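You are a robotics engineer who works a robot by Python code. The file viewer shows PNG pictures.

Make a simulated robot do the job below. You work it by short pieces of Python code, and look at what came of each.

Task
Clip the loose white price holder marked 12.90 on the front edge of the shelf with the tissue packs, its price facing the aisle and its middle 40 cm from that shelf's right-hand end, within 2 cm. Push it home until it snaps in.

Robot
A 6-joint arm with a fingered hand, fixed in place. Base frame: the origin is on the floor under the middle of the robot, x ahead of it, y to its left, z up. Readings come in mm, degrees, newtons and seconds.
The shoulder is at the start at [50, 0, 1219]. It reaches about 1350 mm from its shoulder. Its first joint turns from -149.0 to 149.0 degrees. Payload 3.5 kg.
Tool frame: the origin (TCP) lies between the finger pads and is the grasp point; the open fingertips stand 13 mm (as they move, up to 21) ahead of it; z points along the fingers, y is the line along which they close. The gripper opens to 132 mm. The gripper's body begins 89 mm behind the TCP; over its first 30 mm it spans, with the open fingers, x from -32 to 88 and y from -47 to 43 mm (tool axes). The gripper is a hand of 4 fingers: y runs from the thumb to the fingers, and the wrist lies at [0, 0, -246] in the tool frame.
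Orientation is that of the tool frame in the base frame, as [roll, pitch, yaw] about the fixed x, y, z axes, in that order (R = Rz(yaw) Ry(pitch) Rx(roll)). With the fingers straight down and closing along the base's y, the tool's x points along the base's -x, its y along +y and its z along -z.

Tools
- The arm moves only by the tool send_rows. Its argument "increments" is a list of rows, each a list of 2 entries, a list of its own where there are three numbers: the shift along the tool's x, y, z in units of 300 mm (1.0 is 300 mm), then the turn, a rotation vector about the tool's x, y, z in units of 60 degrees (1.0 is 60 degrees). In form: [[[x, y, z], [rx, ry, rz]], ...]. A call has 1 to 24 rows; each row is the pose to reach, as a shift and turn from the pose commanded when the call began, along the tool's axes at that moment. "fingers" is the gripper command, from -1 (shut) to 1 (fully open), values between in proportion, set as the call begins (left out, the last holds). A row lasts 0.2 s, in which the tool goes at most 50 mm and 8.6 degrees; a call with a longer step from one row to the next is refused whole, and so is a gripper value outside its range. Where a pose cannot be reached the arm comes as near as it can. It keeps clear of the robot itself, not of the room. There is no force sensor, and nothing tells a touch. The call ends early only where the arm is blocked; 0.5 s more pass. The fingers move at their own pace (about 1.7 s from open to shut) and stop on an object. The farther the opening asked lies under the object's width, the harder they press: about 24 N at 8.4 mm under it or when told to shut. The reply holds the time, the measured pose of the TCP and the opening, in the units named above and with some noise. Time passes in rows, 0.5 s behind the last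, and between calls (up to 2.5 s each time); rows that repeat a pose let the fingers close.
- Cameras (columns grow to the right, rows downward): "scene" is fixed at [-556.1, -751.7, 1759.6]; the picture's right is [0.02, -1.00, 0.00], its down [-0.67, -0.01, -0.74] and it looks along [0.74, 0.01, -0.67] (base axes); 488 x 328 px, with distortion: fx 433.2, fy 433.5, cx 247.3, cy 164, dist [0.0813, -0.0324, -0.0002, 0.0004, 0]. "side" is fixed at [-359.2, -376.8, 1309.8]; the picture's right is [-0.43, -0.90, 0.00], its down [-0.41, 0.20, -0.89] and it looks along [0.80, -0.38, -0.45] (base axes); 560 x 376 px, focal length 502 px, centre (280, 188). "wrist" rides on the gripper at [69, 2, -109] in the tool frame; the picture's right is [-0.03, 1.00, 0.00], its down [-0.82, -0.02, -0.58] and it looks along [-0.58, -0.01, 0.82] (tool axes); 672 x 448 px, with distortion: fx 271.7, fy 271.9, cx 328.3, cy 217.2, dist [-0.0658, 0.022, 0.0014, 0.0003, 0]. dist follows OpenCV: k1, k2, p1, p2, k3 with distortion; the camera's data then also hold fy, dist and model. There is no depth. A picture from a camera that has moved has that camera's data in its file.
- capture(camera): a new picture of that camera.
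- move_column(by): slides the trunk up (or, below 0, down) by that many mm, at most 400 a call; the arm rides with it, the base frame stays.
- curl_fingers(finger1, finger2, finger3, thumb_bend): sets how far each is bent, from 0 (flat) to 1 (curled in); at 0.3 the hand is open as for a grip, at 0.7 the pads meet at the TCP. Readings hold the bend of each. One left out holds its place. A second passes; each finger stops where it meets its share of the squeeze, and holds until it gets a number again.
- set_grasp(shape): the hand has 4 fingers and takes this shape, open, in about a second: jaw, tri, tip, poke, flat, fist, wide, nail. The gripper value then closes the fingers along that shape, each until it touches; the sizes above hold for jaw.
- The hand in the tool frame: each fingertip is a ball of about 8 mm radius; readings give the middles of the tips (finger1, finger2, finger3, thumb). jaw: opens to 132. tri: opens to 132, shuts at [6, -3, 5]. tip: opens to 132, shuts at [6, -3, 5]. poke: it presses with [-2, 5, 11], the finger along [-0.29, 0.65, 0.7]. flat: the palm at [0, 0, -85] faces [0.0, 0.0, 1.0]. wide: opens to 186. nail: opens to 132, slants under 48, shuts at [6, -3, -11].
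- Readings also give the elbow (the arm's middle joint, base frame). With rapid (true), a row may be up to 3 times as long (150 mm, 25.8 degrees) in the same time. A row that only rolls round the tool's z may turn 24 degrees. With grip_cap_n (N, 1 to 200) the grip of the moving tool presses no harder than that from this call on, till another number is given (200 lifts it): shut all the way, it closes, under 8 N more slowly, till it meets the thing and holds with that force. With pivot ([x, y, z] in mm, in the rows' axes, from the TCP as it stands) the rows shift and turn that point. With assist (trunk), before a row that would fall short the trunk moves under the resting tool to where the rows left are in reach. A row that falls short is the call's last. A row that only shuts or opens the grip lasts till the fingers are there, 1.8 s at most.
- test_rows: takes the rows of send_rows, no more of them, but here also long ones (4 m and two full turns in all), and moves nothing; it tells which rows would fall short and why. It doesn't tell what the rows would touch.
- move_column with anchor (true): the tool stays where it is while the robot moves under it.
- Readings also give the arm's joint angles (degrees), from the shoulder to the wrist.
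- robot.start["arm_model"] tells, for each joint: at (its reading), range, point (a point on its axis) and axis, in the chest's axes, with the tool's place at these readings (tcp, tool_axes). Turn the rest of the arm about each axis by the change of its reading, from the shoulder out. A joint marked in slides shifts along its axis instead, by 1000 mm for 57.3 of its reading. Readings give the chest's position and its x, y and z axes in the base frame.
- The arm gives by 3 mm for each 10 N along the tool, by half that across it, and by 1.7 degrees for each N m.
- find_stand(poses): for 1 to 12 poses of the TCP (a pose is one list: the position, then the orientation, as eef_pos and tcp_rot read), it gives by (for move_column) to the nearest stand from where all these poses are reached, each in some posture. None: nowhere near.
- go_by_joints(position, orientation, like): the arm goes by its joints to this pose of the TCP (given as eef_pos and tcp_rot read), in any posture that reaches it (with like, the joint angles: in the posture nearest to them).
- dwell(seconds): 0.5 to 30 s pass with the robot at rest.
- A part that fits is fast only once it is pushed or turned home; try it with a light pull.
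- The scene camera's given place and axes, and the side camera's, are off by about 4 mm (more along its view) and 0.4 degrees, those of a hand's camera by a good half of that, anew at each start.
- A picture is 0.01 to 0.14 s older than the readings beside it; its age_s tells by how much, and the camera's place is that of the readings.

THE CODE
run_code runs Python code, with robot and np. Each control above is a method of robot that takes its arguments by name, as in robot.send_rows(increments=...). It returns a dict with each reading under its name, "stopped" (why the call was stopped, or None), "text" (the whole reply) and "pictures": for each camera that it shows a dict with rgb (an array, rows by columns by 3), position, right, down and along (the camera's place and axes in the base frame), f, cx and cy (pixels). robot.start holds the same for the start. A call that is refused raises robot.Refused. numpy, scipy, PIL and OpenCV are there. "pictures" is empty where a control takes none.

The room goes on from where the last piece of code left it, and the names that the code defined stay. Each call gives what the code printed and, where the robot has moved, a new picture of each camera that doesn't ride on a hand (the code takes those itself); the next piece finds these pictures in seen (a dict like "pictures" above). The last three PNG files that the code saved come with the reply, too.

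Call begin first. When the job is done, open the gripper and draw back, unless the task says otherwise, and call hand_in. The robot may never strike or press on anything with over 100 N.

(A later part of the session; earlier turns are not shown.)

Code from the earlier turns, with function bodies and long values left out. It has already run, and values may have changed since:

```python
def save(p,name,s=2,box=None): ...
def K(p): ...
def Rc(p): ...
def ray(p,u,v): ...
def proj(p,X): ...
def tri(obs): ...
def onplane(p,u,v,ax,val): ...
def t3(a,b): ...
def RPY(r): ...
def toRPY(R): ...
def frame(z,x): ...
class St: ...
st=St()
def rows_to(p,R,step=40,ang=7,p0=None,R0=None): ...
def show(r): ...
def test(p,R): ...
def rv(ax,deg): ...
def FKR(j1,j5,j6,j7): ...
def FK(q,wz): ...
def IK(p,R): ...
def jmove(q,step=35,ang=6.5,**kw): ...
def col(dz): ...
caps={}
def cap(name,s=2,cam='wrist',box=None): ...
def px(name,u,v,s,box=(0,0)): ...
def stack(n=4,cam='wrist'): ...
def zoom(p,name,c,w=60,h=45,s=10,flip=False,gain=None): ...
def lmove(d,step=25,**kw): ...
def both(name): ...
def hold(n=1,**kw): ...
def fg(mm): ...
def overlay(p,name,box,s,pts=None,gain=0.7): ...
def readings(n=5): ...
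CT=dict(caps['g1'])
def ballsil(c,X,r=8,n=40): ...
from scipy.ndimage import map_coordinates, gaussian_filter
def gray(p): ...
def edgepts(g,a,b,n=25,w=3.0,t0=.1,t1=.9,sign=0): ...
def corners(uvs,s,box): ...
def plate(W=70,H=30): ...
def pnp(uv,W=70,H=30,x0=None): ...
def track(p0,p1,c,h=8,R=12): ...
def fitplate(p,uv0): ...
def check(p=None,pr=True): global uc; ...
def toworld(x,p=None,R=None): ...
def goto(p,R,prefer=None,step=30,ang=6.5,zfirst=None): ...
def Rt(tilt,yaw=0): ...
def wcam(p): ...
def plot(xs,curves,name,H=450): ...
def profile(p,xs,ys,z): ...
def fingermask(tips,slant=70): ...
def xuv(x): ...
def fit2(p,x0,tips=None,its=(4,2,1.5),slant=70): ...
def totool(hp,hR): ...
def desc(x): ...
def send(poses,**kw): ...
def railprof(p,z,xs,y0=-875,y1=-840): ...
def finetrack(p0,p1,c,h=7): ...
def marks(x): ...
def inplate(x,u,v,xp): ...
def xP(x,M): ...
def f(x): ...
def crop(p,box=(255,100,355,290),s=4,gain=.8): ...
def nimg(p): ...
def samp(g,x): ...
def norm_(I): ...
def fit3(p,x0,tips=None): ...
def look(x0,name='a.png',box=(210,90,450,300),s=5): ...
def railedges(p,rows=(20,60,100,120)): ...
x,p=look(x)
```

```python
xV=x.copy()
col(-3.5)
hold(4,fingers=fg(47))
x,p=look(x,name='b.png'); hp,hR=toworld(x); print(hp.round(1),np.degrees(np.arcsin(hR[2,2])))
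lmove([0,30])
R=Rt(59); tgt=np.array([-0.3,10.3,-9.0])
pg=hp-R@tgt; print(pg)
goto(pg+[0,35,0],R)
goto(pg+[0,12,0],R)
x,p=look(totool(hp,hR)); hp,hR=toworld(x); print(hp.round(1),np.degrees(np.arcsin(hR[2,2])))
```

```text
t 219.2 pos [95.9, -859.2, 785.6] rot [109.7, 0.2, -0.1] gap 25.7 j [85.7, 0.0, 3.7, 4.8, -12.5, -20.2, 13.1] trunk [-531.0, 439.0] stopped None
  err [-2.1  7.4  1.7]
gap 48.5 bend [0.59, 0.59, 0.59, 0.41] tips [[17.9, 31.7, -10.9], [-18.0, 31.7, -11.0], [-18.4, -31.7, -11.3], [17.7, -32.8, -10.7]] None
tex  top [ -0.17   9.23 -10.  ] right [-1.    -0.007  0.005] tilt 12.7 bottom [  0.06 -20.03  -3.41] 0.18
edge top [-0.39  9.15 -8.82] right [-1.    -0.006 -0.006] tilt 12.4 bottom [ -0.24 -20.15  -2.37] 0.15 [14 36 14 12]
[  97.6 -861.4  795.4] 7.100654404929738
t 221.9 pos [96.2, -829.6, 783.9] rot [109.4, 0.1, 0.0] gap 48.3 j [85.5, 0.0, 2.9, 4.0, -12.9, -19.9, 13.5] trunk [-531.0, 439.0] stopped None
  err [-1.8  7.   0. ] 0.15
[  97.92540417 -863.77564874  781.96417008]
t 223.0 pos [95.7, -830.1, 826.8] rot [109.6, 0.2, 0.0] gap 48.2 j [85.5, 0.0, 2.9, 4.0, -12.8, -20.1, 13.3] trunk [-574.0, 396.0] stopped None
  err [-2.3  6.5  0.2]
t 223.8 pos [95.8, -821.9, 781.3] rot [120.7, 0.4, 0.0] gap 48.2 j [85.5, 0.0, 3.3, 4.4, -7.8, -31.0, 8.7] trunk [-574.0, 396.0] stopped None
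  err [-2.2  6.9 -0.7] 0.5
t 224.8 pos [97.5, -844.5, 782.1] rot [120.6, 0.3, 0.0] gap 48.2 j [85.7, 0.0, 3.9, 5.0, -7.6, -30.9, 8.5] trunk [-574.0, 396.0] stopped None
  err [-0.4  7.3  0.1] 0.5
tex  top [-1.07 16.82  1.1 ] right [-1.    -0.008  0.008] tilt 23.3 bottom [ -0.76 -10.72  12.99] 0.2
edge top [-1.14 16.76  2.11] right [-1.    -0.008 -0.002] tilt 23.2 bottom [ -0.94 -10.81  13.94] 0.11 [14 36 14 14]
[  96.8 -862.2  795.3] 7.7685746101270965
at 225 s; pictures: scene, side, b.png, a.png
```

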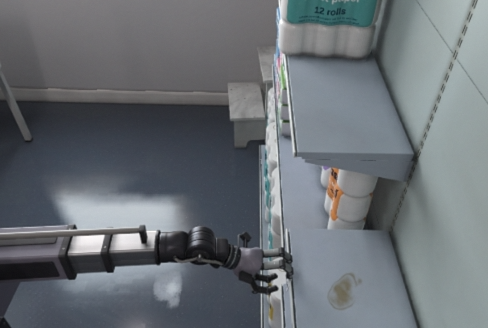

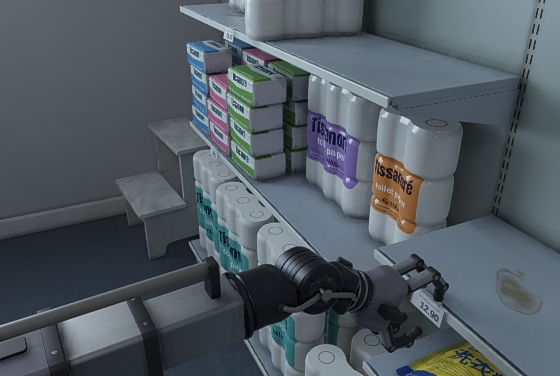

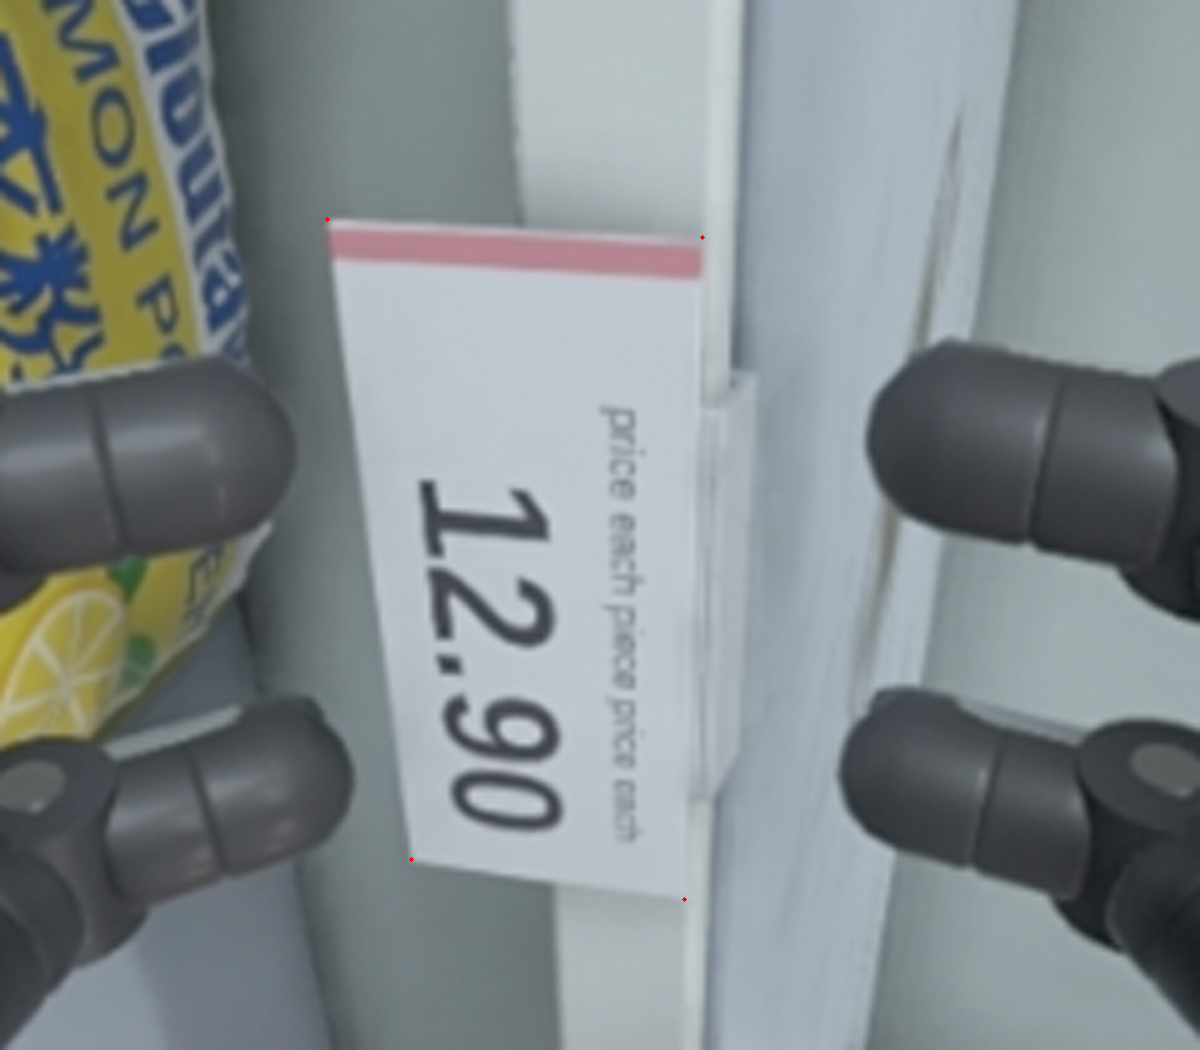

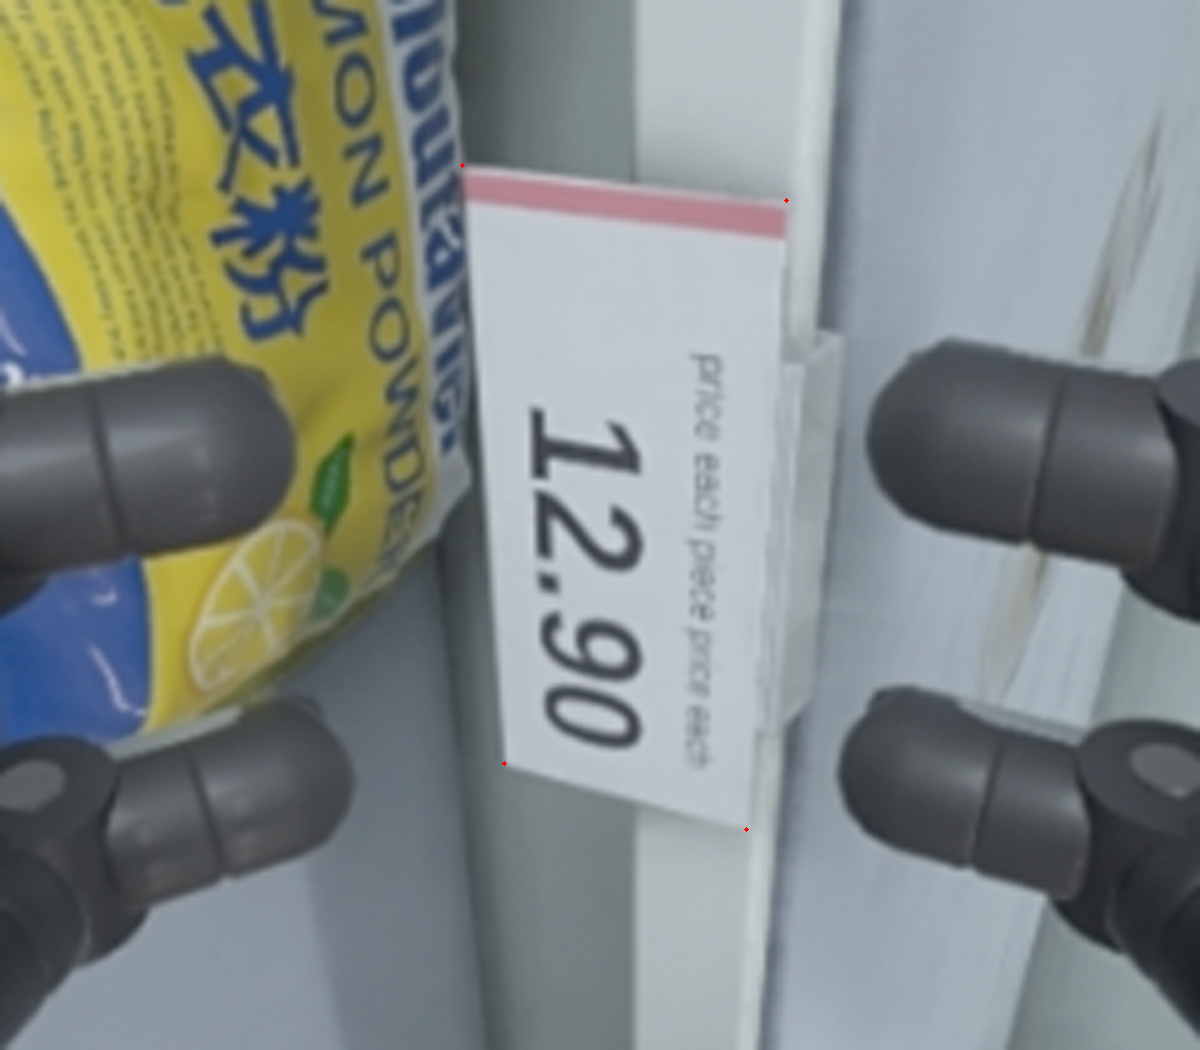

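```python
bot=hp-30*hR[:,1]; p1=bot-st.R@np.array([-0.3,-23,-3.3]); print(bot,p1,st.p)
col(p1[2]-st.p[2]); lmove(p1-st.p,step=6)
x,p=look(totool(hp,hR),name='b.png')
```

```text
[  97.00595197 -858.16859019  765.54082302] [  97.30499293 -872.8415997   783.55729788] [  97.94328537 -851.78535433  781.9820061 ]
t 225.3 pos [96.7, -845.3, 784.2] rot [120.6, 0.3, 0.0] gap 48.2 j [85.7, 0.0, 3.9, 5.0, -7.6, -30.9, 8.5] trunk [-575.0, 395.0] stopped None
  err [-1.2  6.5  0.6]
t 227.0 pos [96.5, -866.8, 784.9] rot [120.8, 0.3, 0.0] gap 48.2 j [85.9, 0.0, 4.5, 5.6, -7.3, -31.0, 8.1] trunk [-575.0, 395.0] stopped None
  err [-0.8  6.   1.3] 0.36
tex  top [ -0.48   4.15 -15.43] right [-1.    -0.008  0.006] tilt 23.6 bottom [ -0.19 -23.34  -3.43] 0.21
edge top [ -0.47   4.15 -14.67] right [-1.    -0.01  -0.001] tilt 23.2 bottom [ -0.22 -23.42  -2.85] 0.16 [14 32 14 14]
at 227 s; pictures: scene, side, b.png
```

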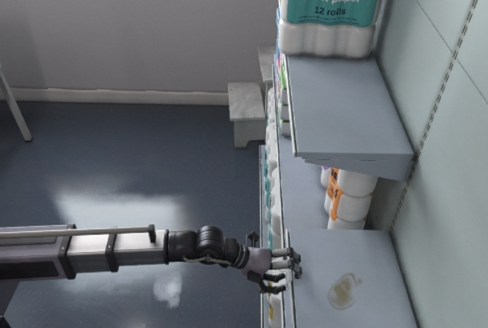

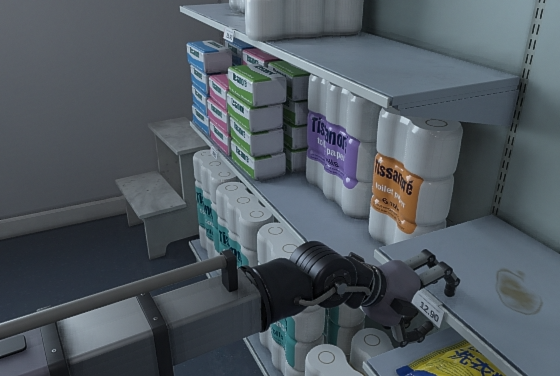

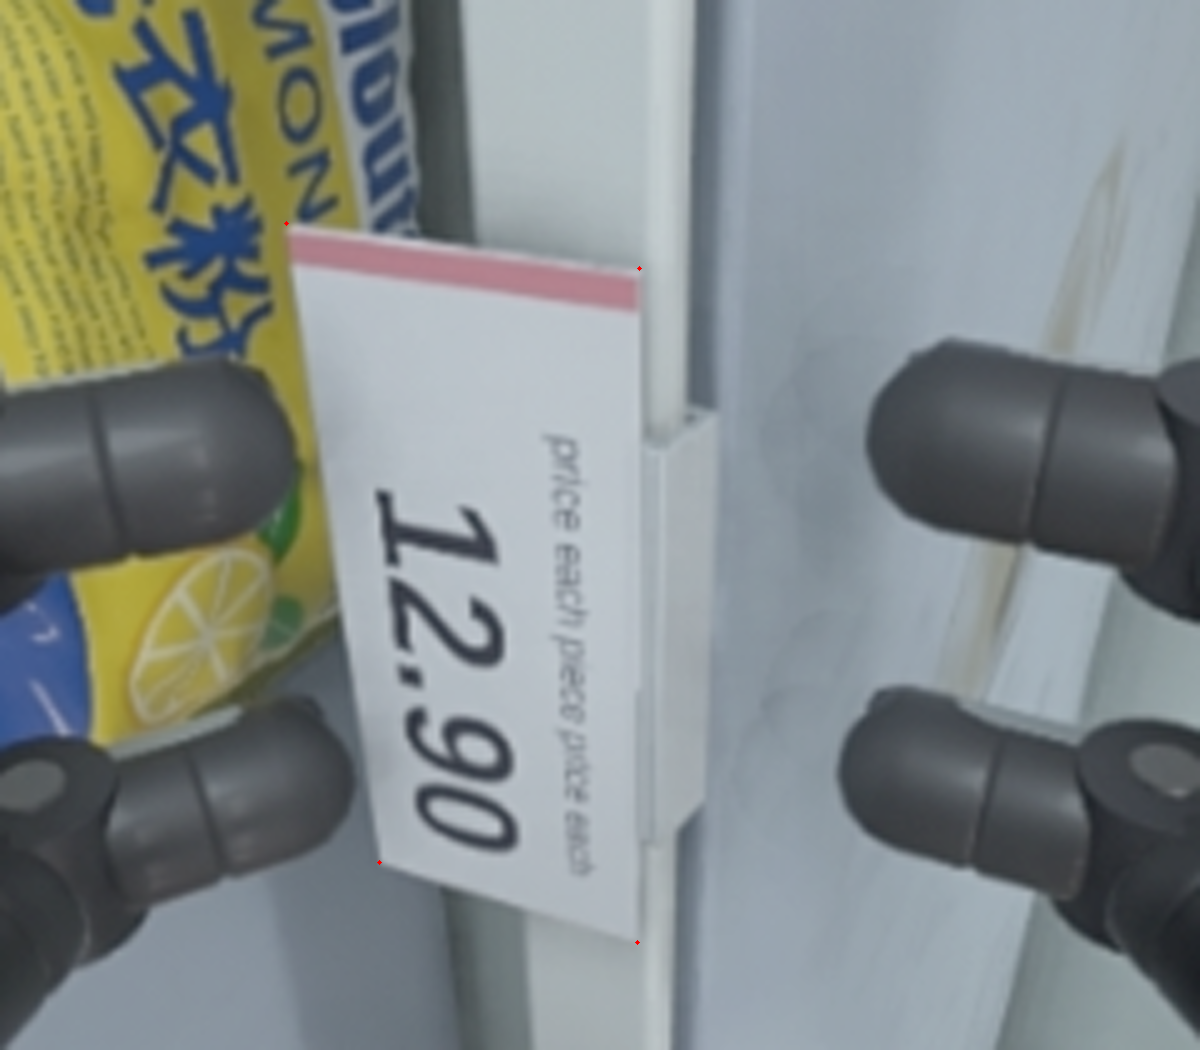

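```python
def look2(x,name='a.png'):
    p=stack(3); xt,e1=fit3(p,x); x,e,n=fit2(p,xt,its=(1.2,1.2)); print('  ',desc(x),round(e,2),'| tex z',round(xt[2],1),round(e1,2),'| rail',np.round(railedges(p,(60,120)),1).tolist(),'| tips',[t[1:] for t in st.last['fingertips']])
    if name: overlay(dict(CT,rgb=p['rgb']),name,(210,90,450,300),5,xP(x,plate()))
    return x,p
hold(6,fingers=fg(34))
x,p=look2(x,'b.png')
lmove([0,3]); x,p=look2(x)
```

```text
gap 32.7 bend [0.65, 0.65, 0.66, 0.49] tips [[17.4, 23.9, -11.1], [-17.7, 25.5, -10.6], [-18.4, -23.1, -11.5], [18.2, -24.4, -11.0]] None
   top [ 1.000e-02  6.690e+00 -1.435e+01] right [-0.998  0.052 -0.035] tilt 24.7 bottom [ -1.83 -20.51  -1.82] 0.2 | tex z -15.0 0.22 | rail [[303.6, 352.2], [307.2, 350.7]] | tips [[23.9, -11.1], [25.5, -10.6], [-23.1, -11.5], [-24.4, -11.0]]
t 229.8 pos [96.6, -863.1, 784.0] rot [120.9, 0.4, 0.0] gap 33.1 j [85.8, 0.0, 4.4, 5.5, -7.4, -31.1, 8.2] trunk [-575.0, 395.0] stopped None
  err [-0.7  6.7  0.4] 0.41
   top [ -0.32   7.34 -13.34] right [-0.998  0.048 -0.033] tilt 23.8 bottom [ -2.05 -20.06  -1.26] 0.21 | tex z -14.3 0.21 | rail [[304.6, 352.9], [308.2, 351.2]] | tips [[25.1, -10.7], [25.5, -10.6], [-24.0, -11.4], [-24.4, -11.0]]
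at 230 s; pictures: scene, side, b.png, a.png
```

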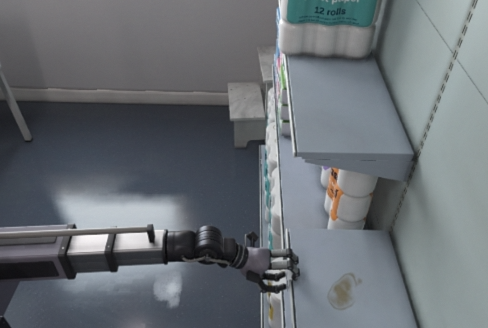

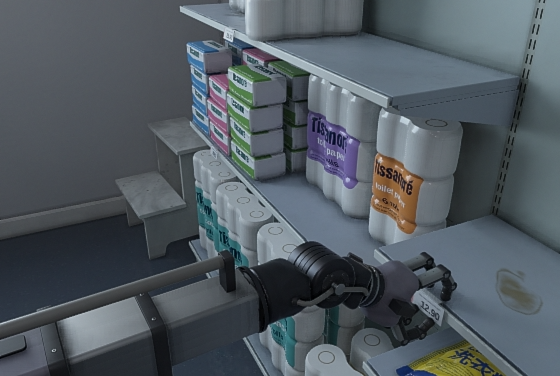

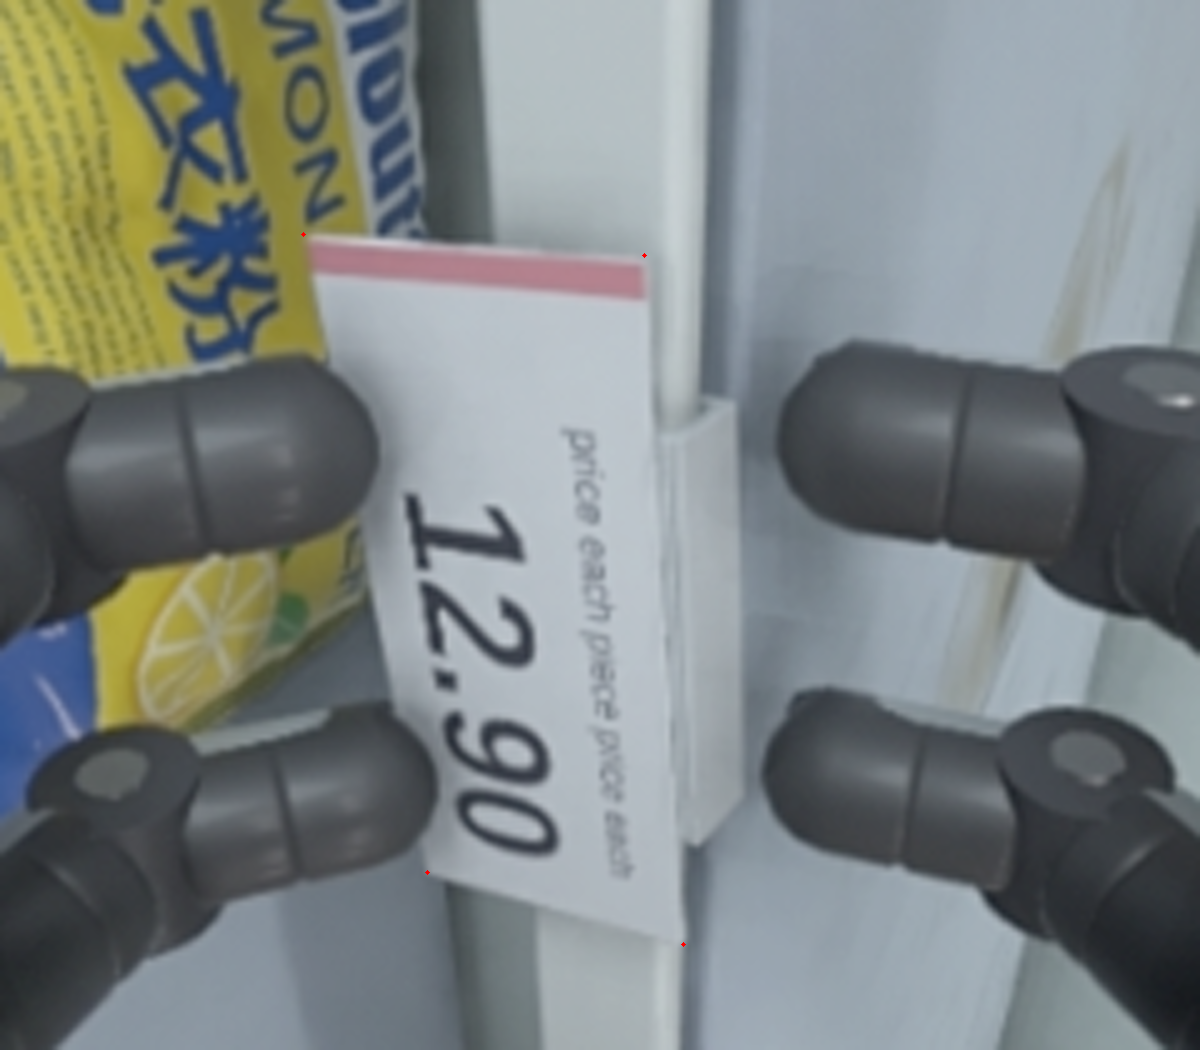

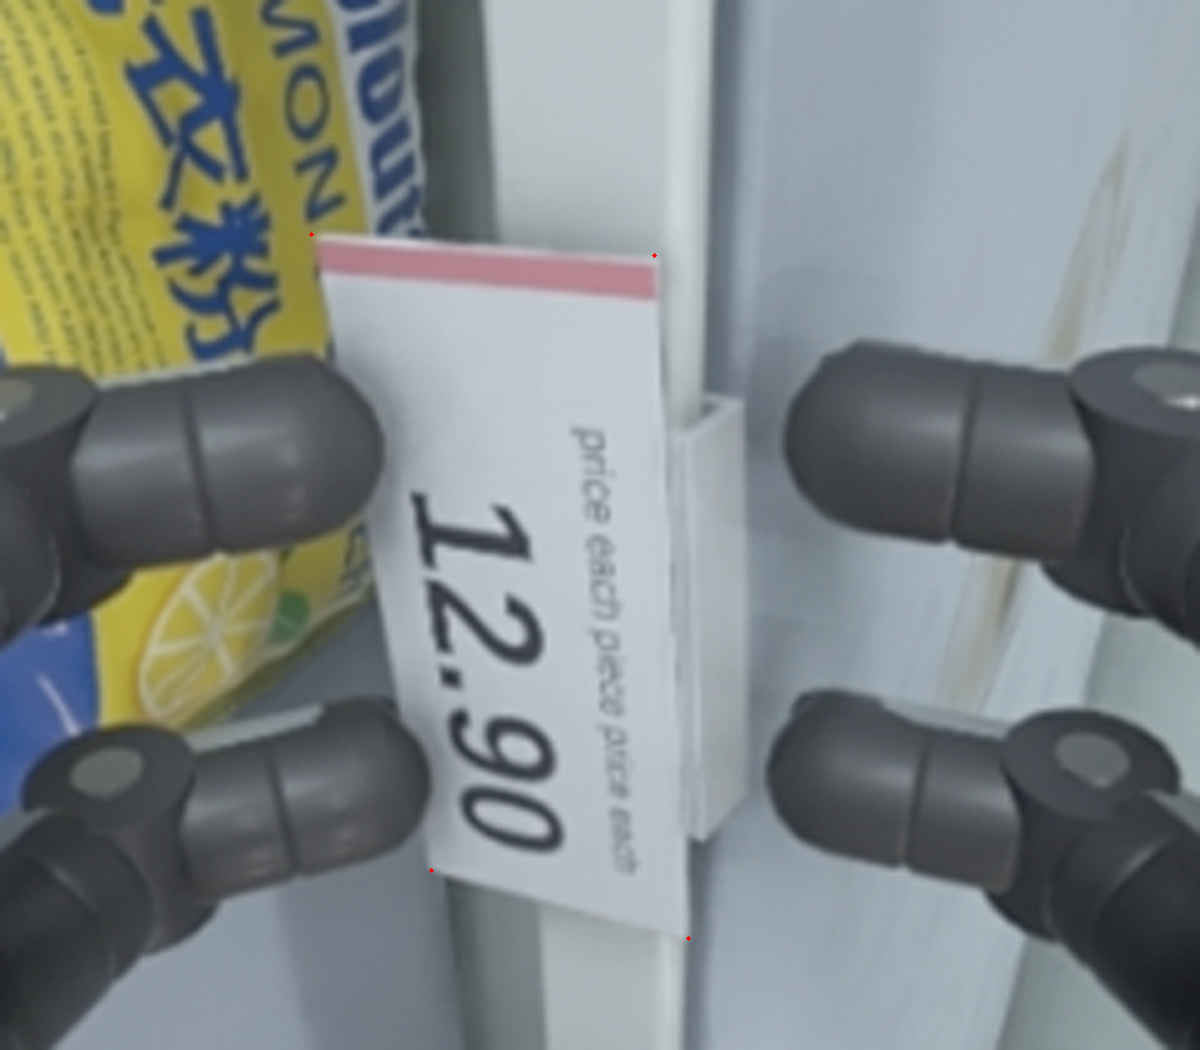

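```python
lmove([0,2]); x,p=look2(x,'b.png')
lmove([0,2]); x,p=look2(x)
```

```text
t 230.3 pos [97.4, -860.2, 785.5] rot [120.9, 0.4, 0.0] gap 33.6 j [85.8, 0.0, 4.4, 5.4, -7.3, -31.0, 8.2] trunk [-575.0, 395.0] stopped None
  err [0.1 7.6 1.9] 0.41
   top [ -2.2    8.05 -10.89] right [-1.    -0.012 -0.003] tilt 19.9 bottom [ -1.9  -20.16  -0.7 ] 0.17 | tex z -11.8 0.21 | rail [[307.7, 355.3], [310.9, 353.3]] | tips [[25.1, -10.7], [25.5, -10.6], [-25.1, -11.0], [-24.2, -11.1]]
t 230.7 pos [96.9, -860.5, 785.6] rot [120.9, 0.4, 0.0] gap 33.6 j [85.8, 0.0, 4.3, 5.4, -7.3, -31.0, 8.2] trunk [-575.0, 395.0] stopped None
  err [-0.4  5.3  2. ] 0.41
   top [-2.29  8.52 -9.9 ] right [-1.    -0.014 -0.003] tilt 17.8 bottom [ -1.91 -20.04  -0.74] 0.18 | tex z -10.8 0.21 | rail [[309.3, 356.5], [312.4, 354.5]] | tips [[25.1, -10.7], [25.5, -10.6], [-25.1, -11.0], [-24.2, -11.1]]
at 231 s; pictures: scene, side, b.png, a.png
```

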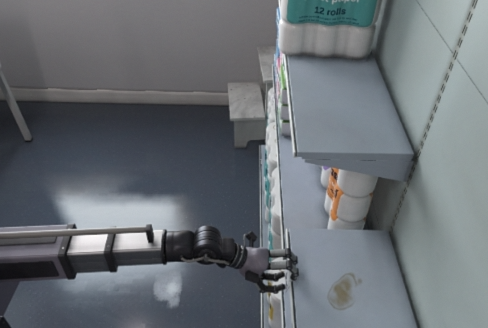

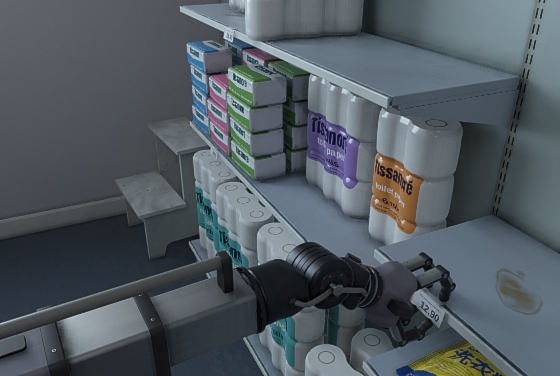

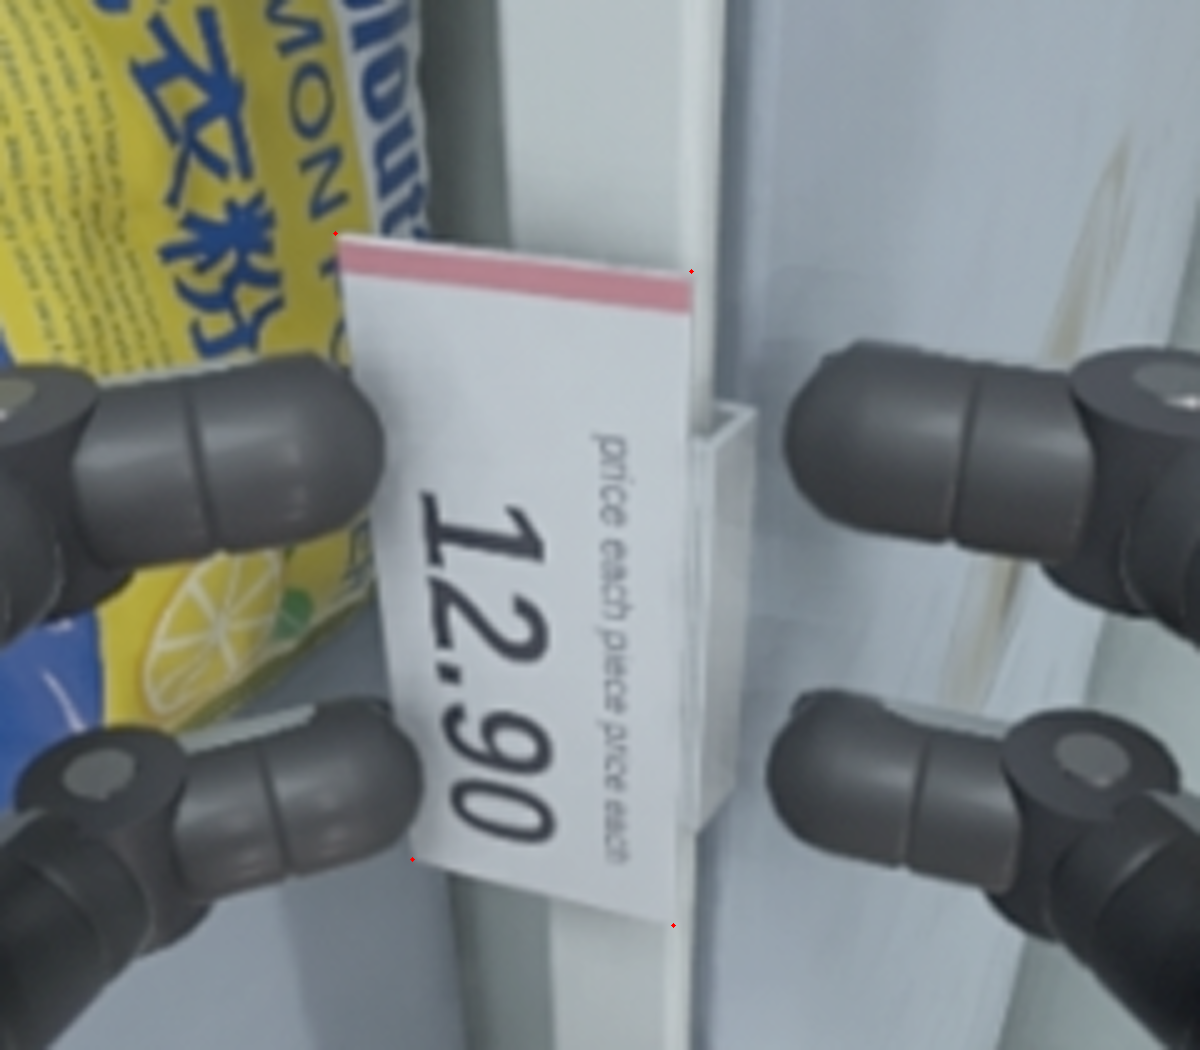

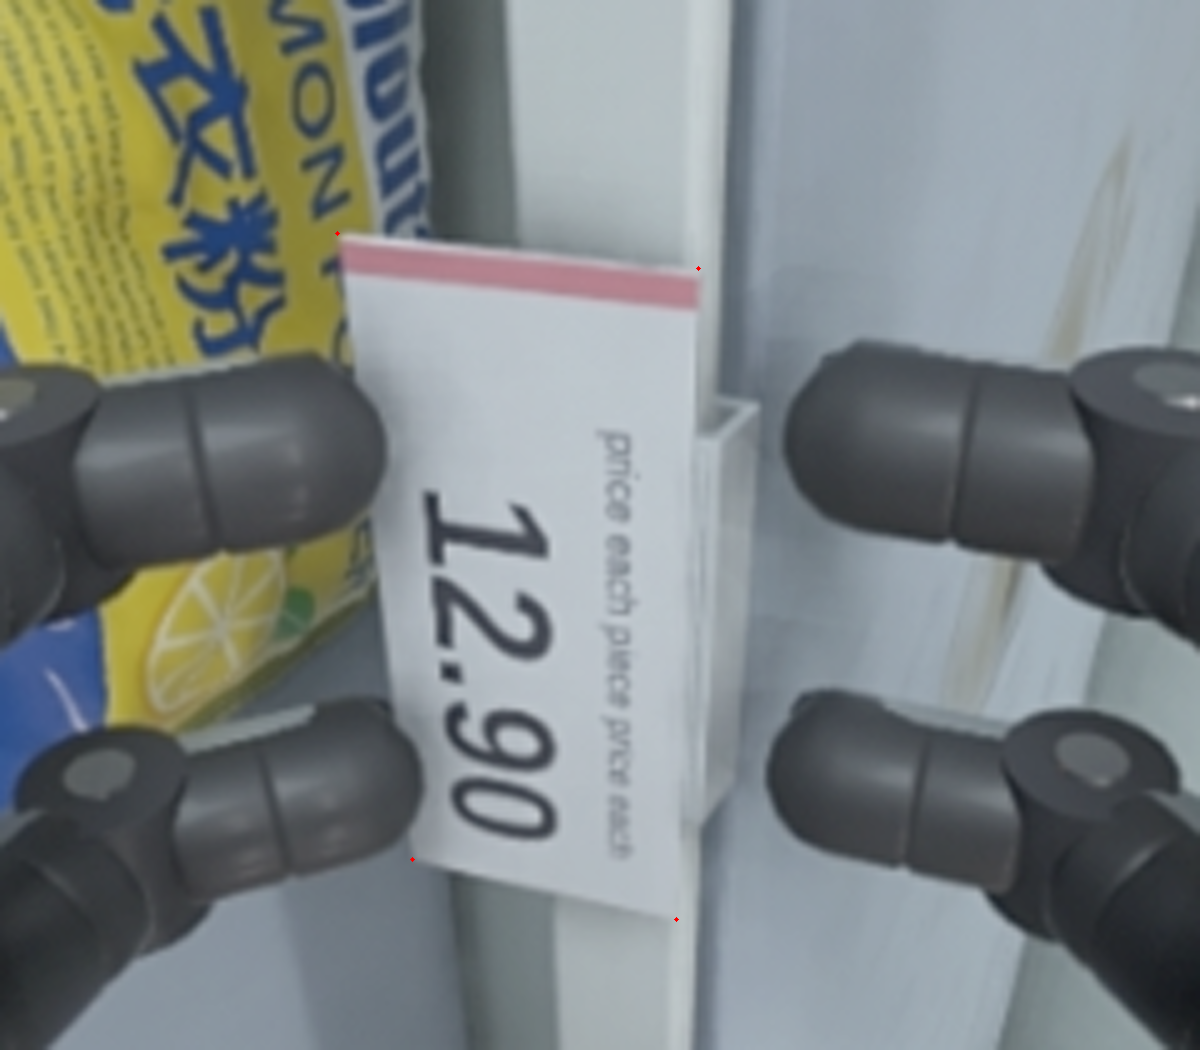

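```python
hold(4,fingers=fg(46))
x0=x.copy(); 
x0=totool(hp+[-2,0,0],hR)
x,p=look2(x0,'b.png'); hp,hR=toworld(x); print(hp)
bot=hp-30*hR[:,1]; p1=bot-st.R@np.array([0.4,-22.3,-1.8]); print(p1-st.p)
lmove(p1-st.p,step=6)
if abs(p1[2]-st.p[2])>.4: col(p1[2]-st.p[2])
x,p=look2(totool(hp,hR))
```

```text
gap 47.5 bend [0.6, 0.6, 0.6, 0.42] tips [[17.6, 30.7, -10.8], [-17.9, 30.9, -10.4], [-18.4, -31.4, -11.2], [18.1, -31.3, -11.0]] None
   top [-1.82  7.03 -9.79] right [-1.    -0.009  0.   ] tilt 23.2 bottom [ -1.59 -20.53   2.04] 0.15 | tex z -10.7 0.2 | rail [[309.2, 356.5], [312.4, 354.5]] | tips [[30.7, -10.8], [30.9, -10.4], [-31.4, -11.2], [-31.3, -11.0]]
[  95.48160531 -861.06825875  794.63073589]
[-1.98520535 -4.20160145 -0.46188274]
t 232.9 pos [94.8, -864.2, 784.2] rot [120.8, 0.4, 0.0] gap 47.5 j [86.1, 0.0, 4.4, 5.5, -6.9, -31.0, 7.7] trunk [-575.0, 395.0] stopped None
  err [-0.5  5.8  0.6] 0.45
t 233.4 pos [94.8, -864.1, 783.9] rot [120.8, 0.3, -0.1] gap 47.5 j [86.1, 0.0, 4.5, 5.5, -6.9, -31.2, 7.7] trunk [-575.0, 395.0] stopped None
  err [-0.5  5.9  0.8]
   top [  0.6    5.41 -13.48] right [-1.    -0.008 -0.001] tilt 23.5 bottom [  0.8  -22.1   -1.51] 0.15 | tex z -14.3 0.21 | rail [[303.9, 352.7], [307.7, 351.0]] | tips [[30.7, -10.8], [30.9, -10.4], [-31.4, -11.2], [-31.3, -11.0]]
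at 233 s; pictures: scene, side, b.png, a.png
```

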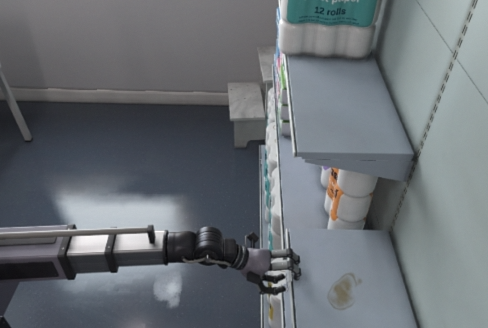

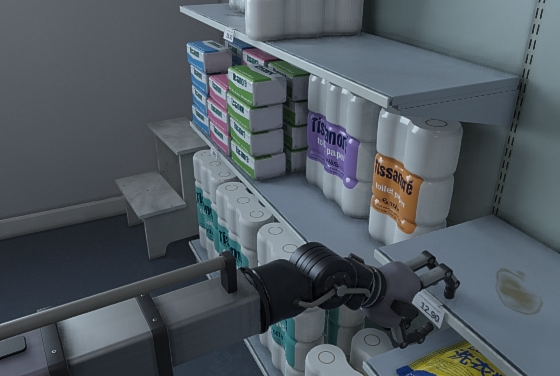

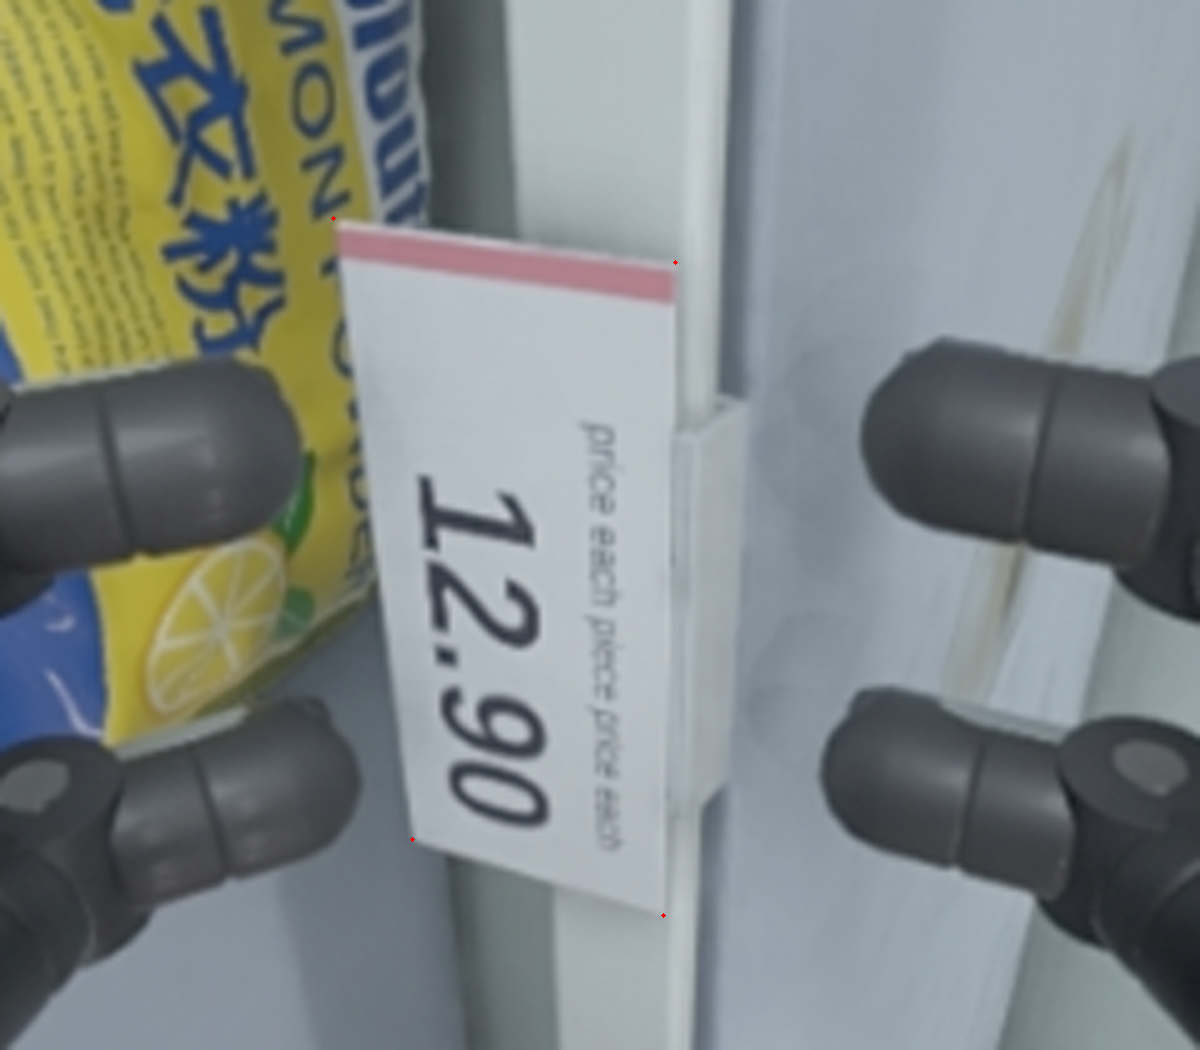

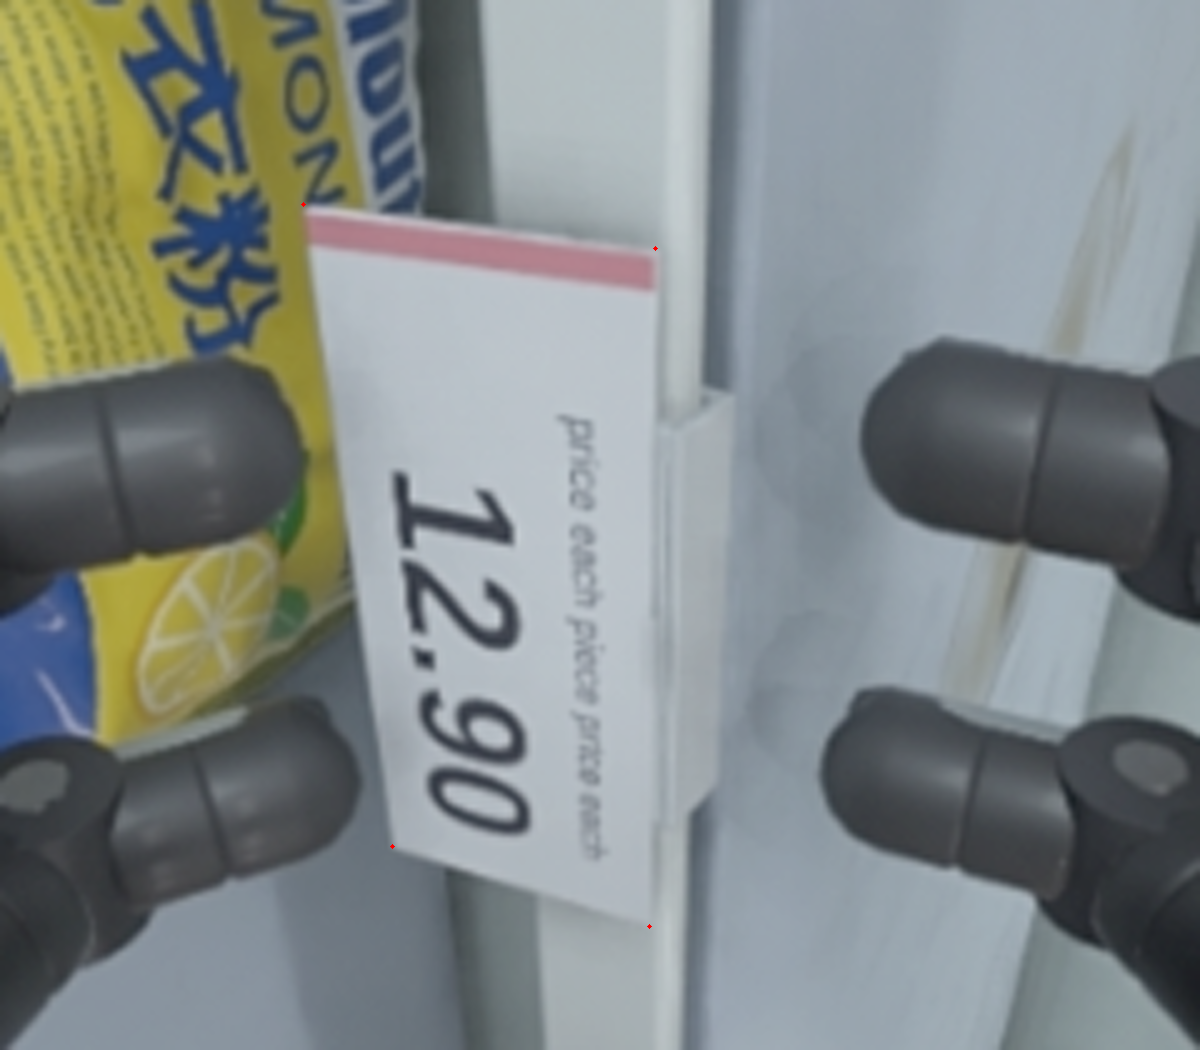

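```python
hold(5,fingers=fg(35))
x,p=look2(x,'b.png')
lmove([0,2.5]); x,p=look2(x,None)
lmove([0,2.5]); x,p=look2(x)
```

```text
gap 30.8 bend [0.66, 0.66, 0.66, 0.5] tips [[18.0, 23.0, -11.5], [-17.9, 24.0, -11.1], [-18.3, -23.6, -11.3], [18.0, -22.9, -11.3]] None
   top [  0.7    8.16 -15.57] right [-1.    -0.015  0.009] tilt 28.2 bottom [  1.24 -18.28  -1.41] 0.18 | tex z -16.1 0.22 | rail [[304.4, 353.1], [308.2, 351.4]] | tips [[23.0, -11.5], [24.0, -11.1], [-23.6, -11.3], [-22.9, -11.3]]
t 235.5 pos [94.9, -861.7, 783.0] rot [120.9, 0.3, 0.0] gap 30.3 j [86.0, 0.0, 4.4, 5.5, -6.9, -31.1, 7.7] trunk [-575.0, 395.0] stopped None
  err [-0.4  5.8 -0.1] 0.32
   top [  0.86   9.44 -14.56] right [-1.    -0.016  0.016] tilt 25.5 bottom [  1.49 -17.64  -1.65] 0.23 | tex z -14.7 0.22 | rail [[306.8, 355.0], [310.3, 353.0]] | tips [[24.1, -11.2], [24.0, -11.1], [-23.7, -10.1], [-22.2, -10.9]]
t 236.3 pos [95.4, -859.0, 783.8] rot [120.9, 0.2, 0.0] gap 33.5 j [86.0, 0.0, 4.3, 5.4, -7.0, -31.0, 7.8] trunk [-575.0, 395.0] stopped None
  err [0.1 6.  0.7] 0.22
   top [  0.56  11.37 -12.24] right [-1.    -0.016  0.007] tilt 26.6 bottom [  1.09 -15.45   1.2 ] 0.23 | tex z -12.9 0.21 | rail [[313.8, 361.5], [316.5, 358.9]] | tips [[26.1, -11.2], [26.6, -10.8], [-24.4, -11.2], [-24.4, -10.6]]
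at 236 s; pictures: scene, side, b.png, a.png
```

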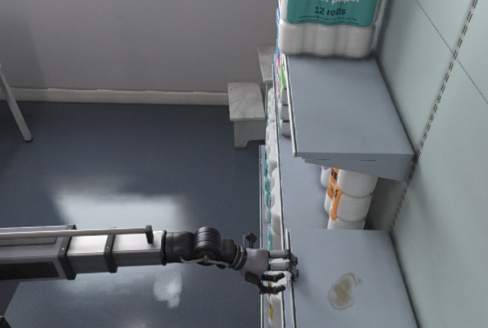

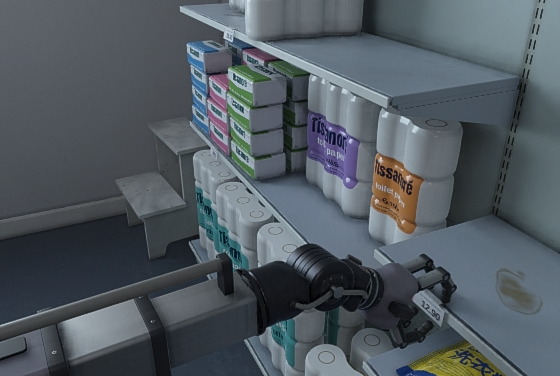

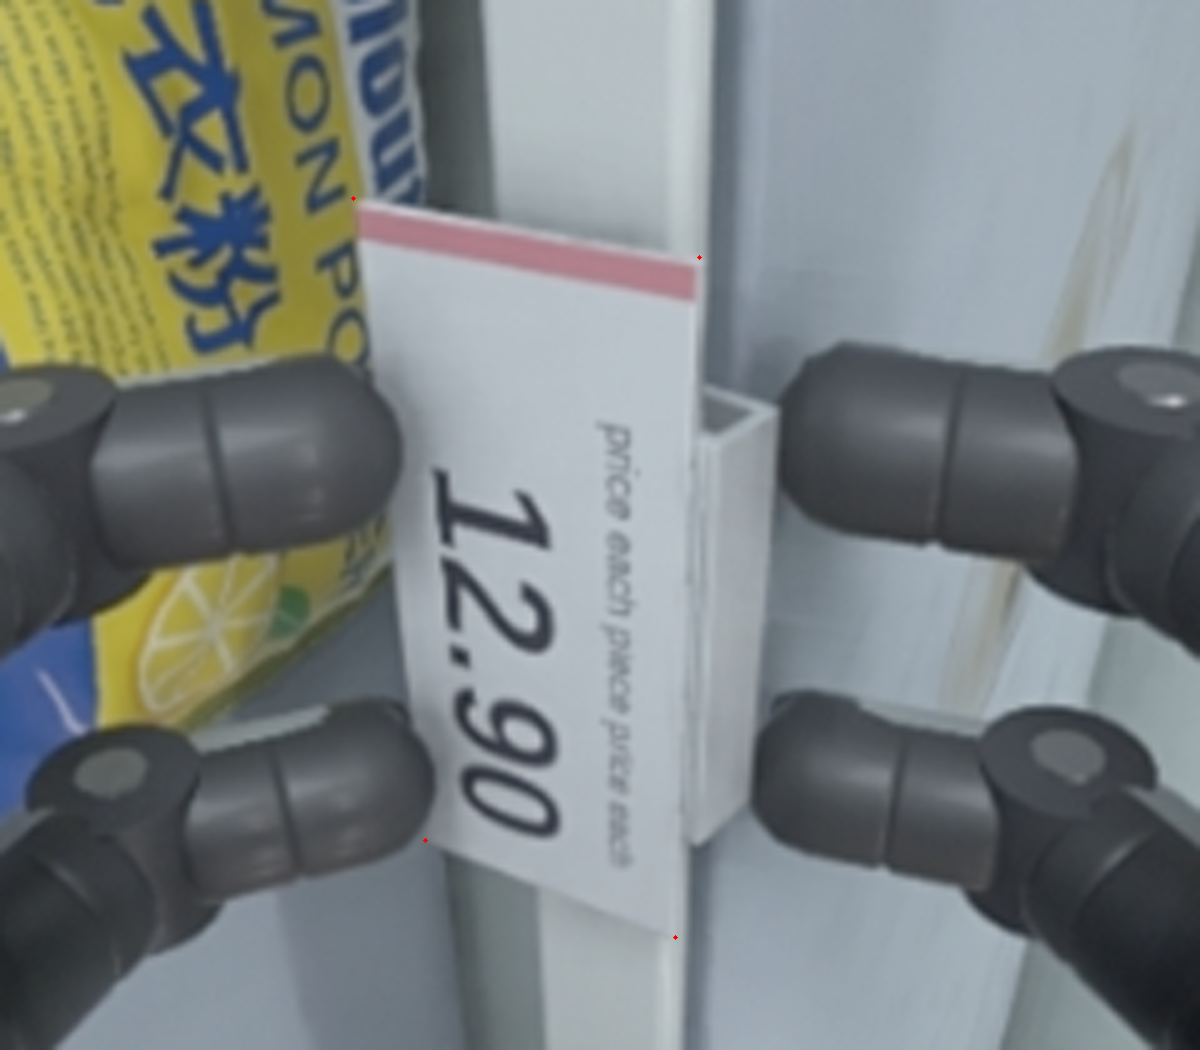

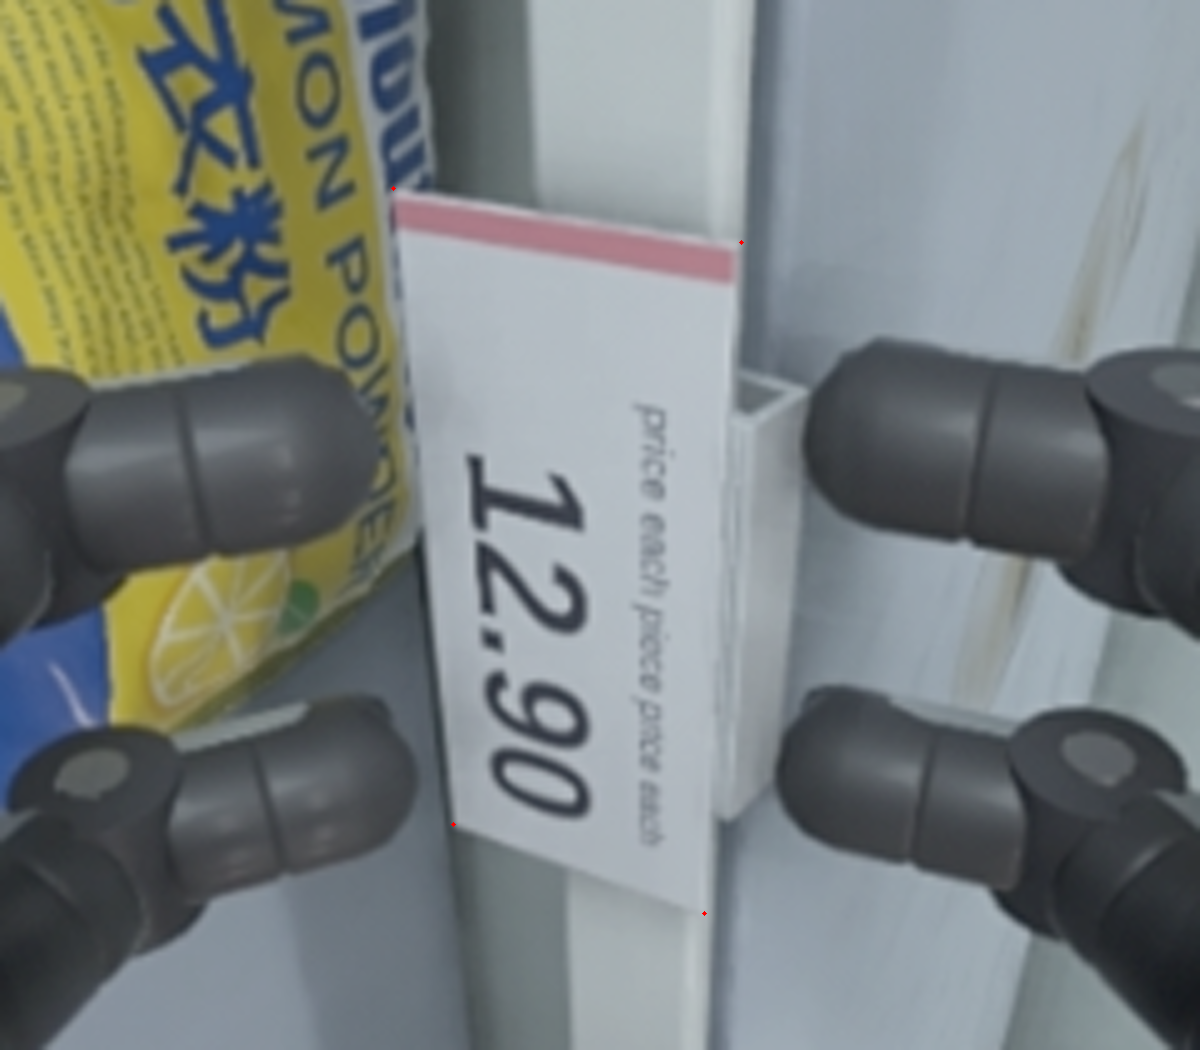

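```python
st.last=robot.dwell(seconds=2)
x,p=look2(x,None); hp,hR=toworld(x)
bot=hp-30*hR[:,1]; yl=(st.last['fingertips'][2][1]+st.last['fingertips'][3][1])/2
p1=bot-st.R@np.array([0.6,yl+4.6,-1.5]); d=p1-st.p; print(d)
lmove(d); x,p=look2(totool(hp,hR),'b.png')
```

```text
top [  0.48  10.86 -11.68] right [-1.    -0.01  -0.001] tilt 26.4 bottom [  0.73 -16.03   1.64] 0.14 | tex z -12.6 0.21 | rail [[313.0, 360.7], [316.0, 358.2]] | tips [[26.1, -11.2], [26.6, -10.8], [-24.4, -11.2], [-24.4, -10.6]]
[ 0.12979207 -4.63242302  1.62008858]
t 238.9 pos [95.1, -863.5, 783.4] rot [120.9, 0.2, 0.0] gap 34.9 j [85.9, 0.0, 4.4, 5.5, -7.2, -31.1, 7.9] trunk [-575.0, 395.0] stopped None
  err [-0.3  6.2  0.3] 0.22
   top [ -0.69   6.65 -12.85] right [-1.    -0.016  0.001] tilt 23.8 bottom [ -0.24 -20.8   -0.74] 0.15 | tex z -14.0 0.21 | rail [[307.5, 356.3], [310.8, 354.3]] | tips [[26.1, -11.2], [24.7, -10.5], [-24.4, -11.2], [-24.4, -10.6]]
at 239 s; pictures: scene, side, b.png
```

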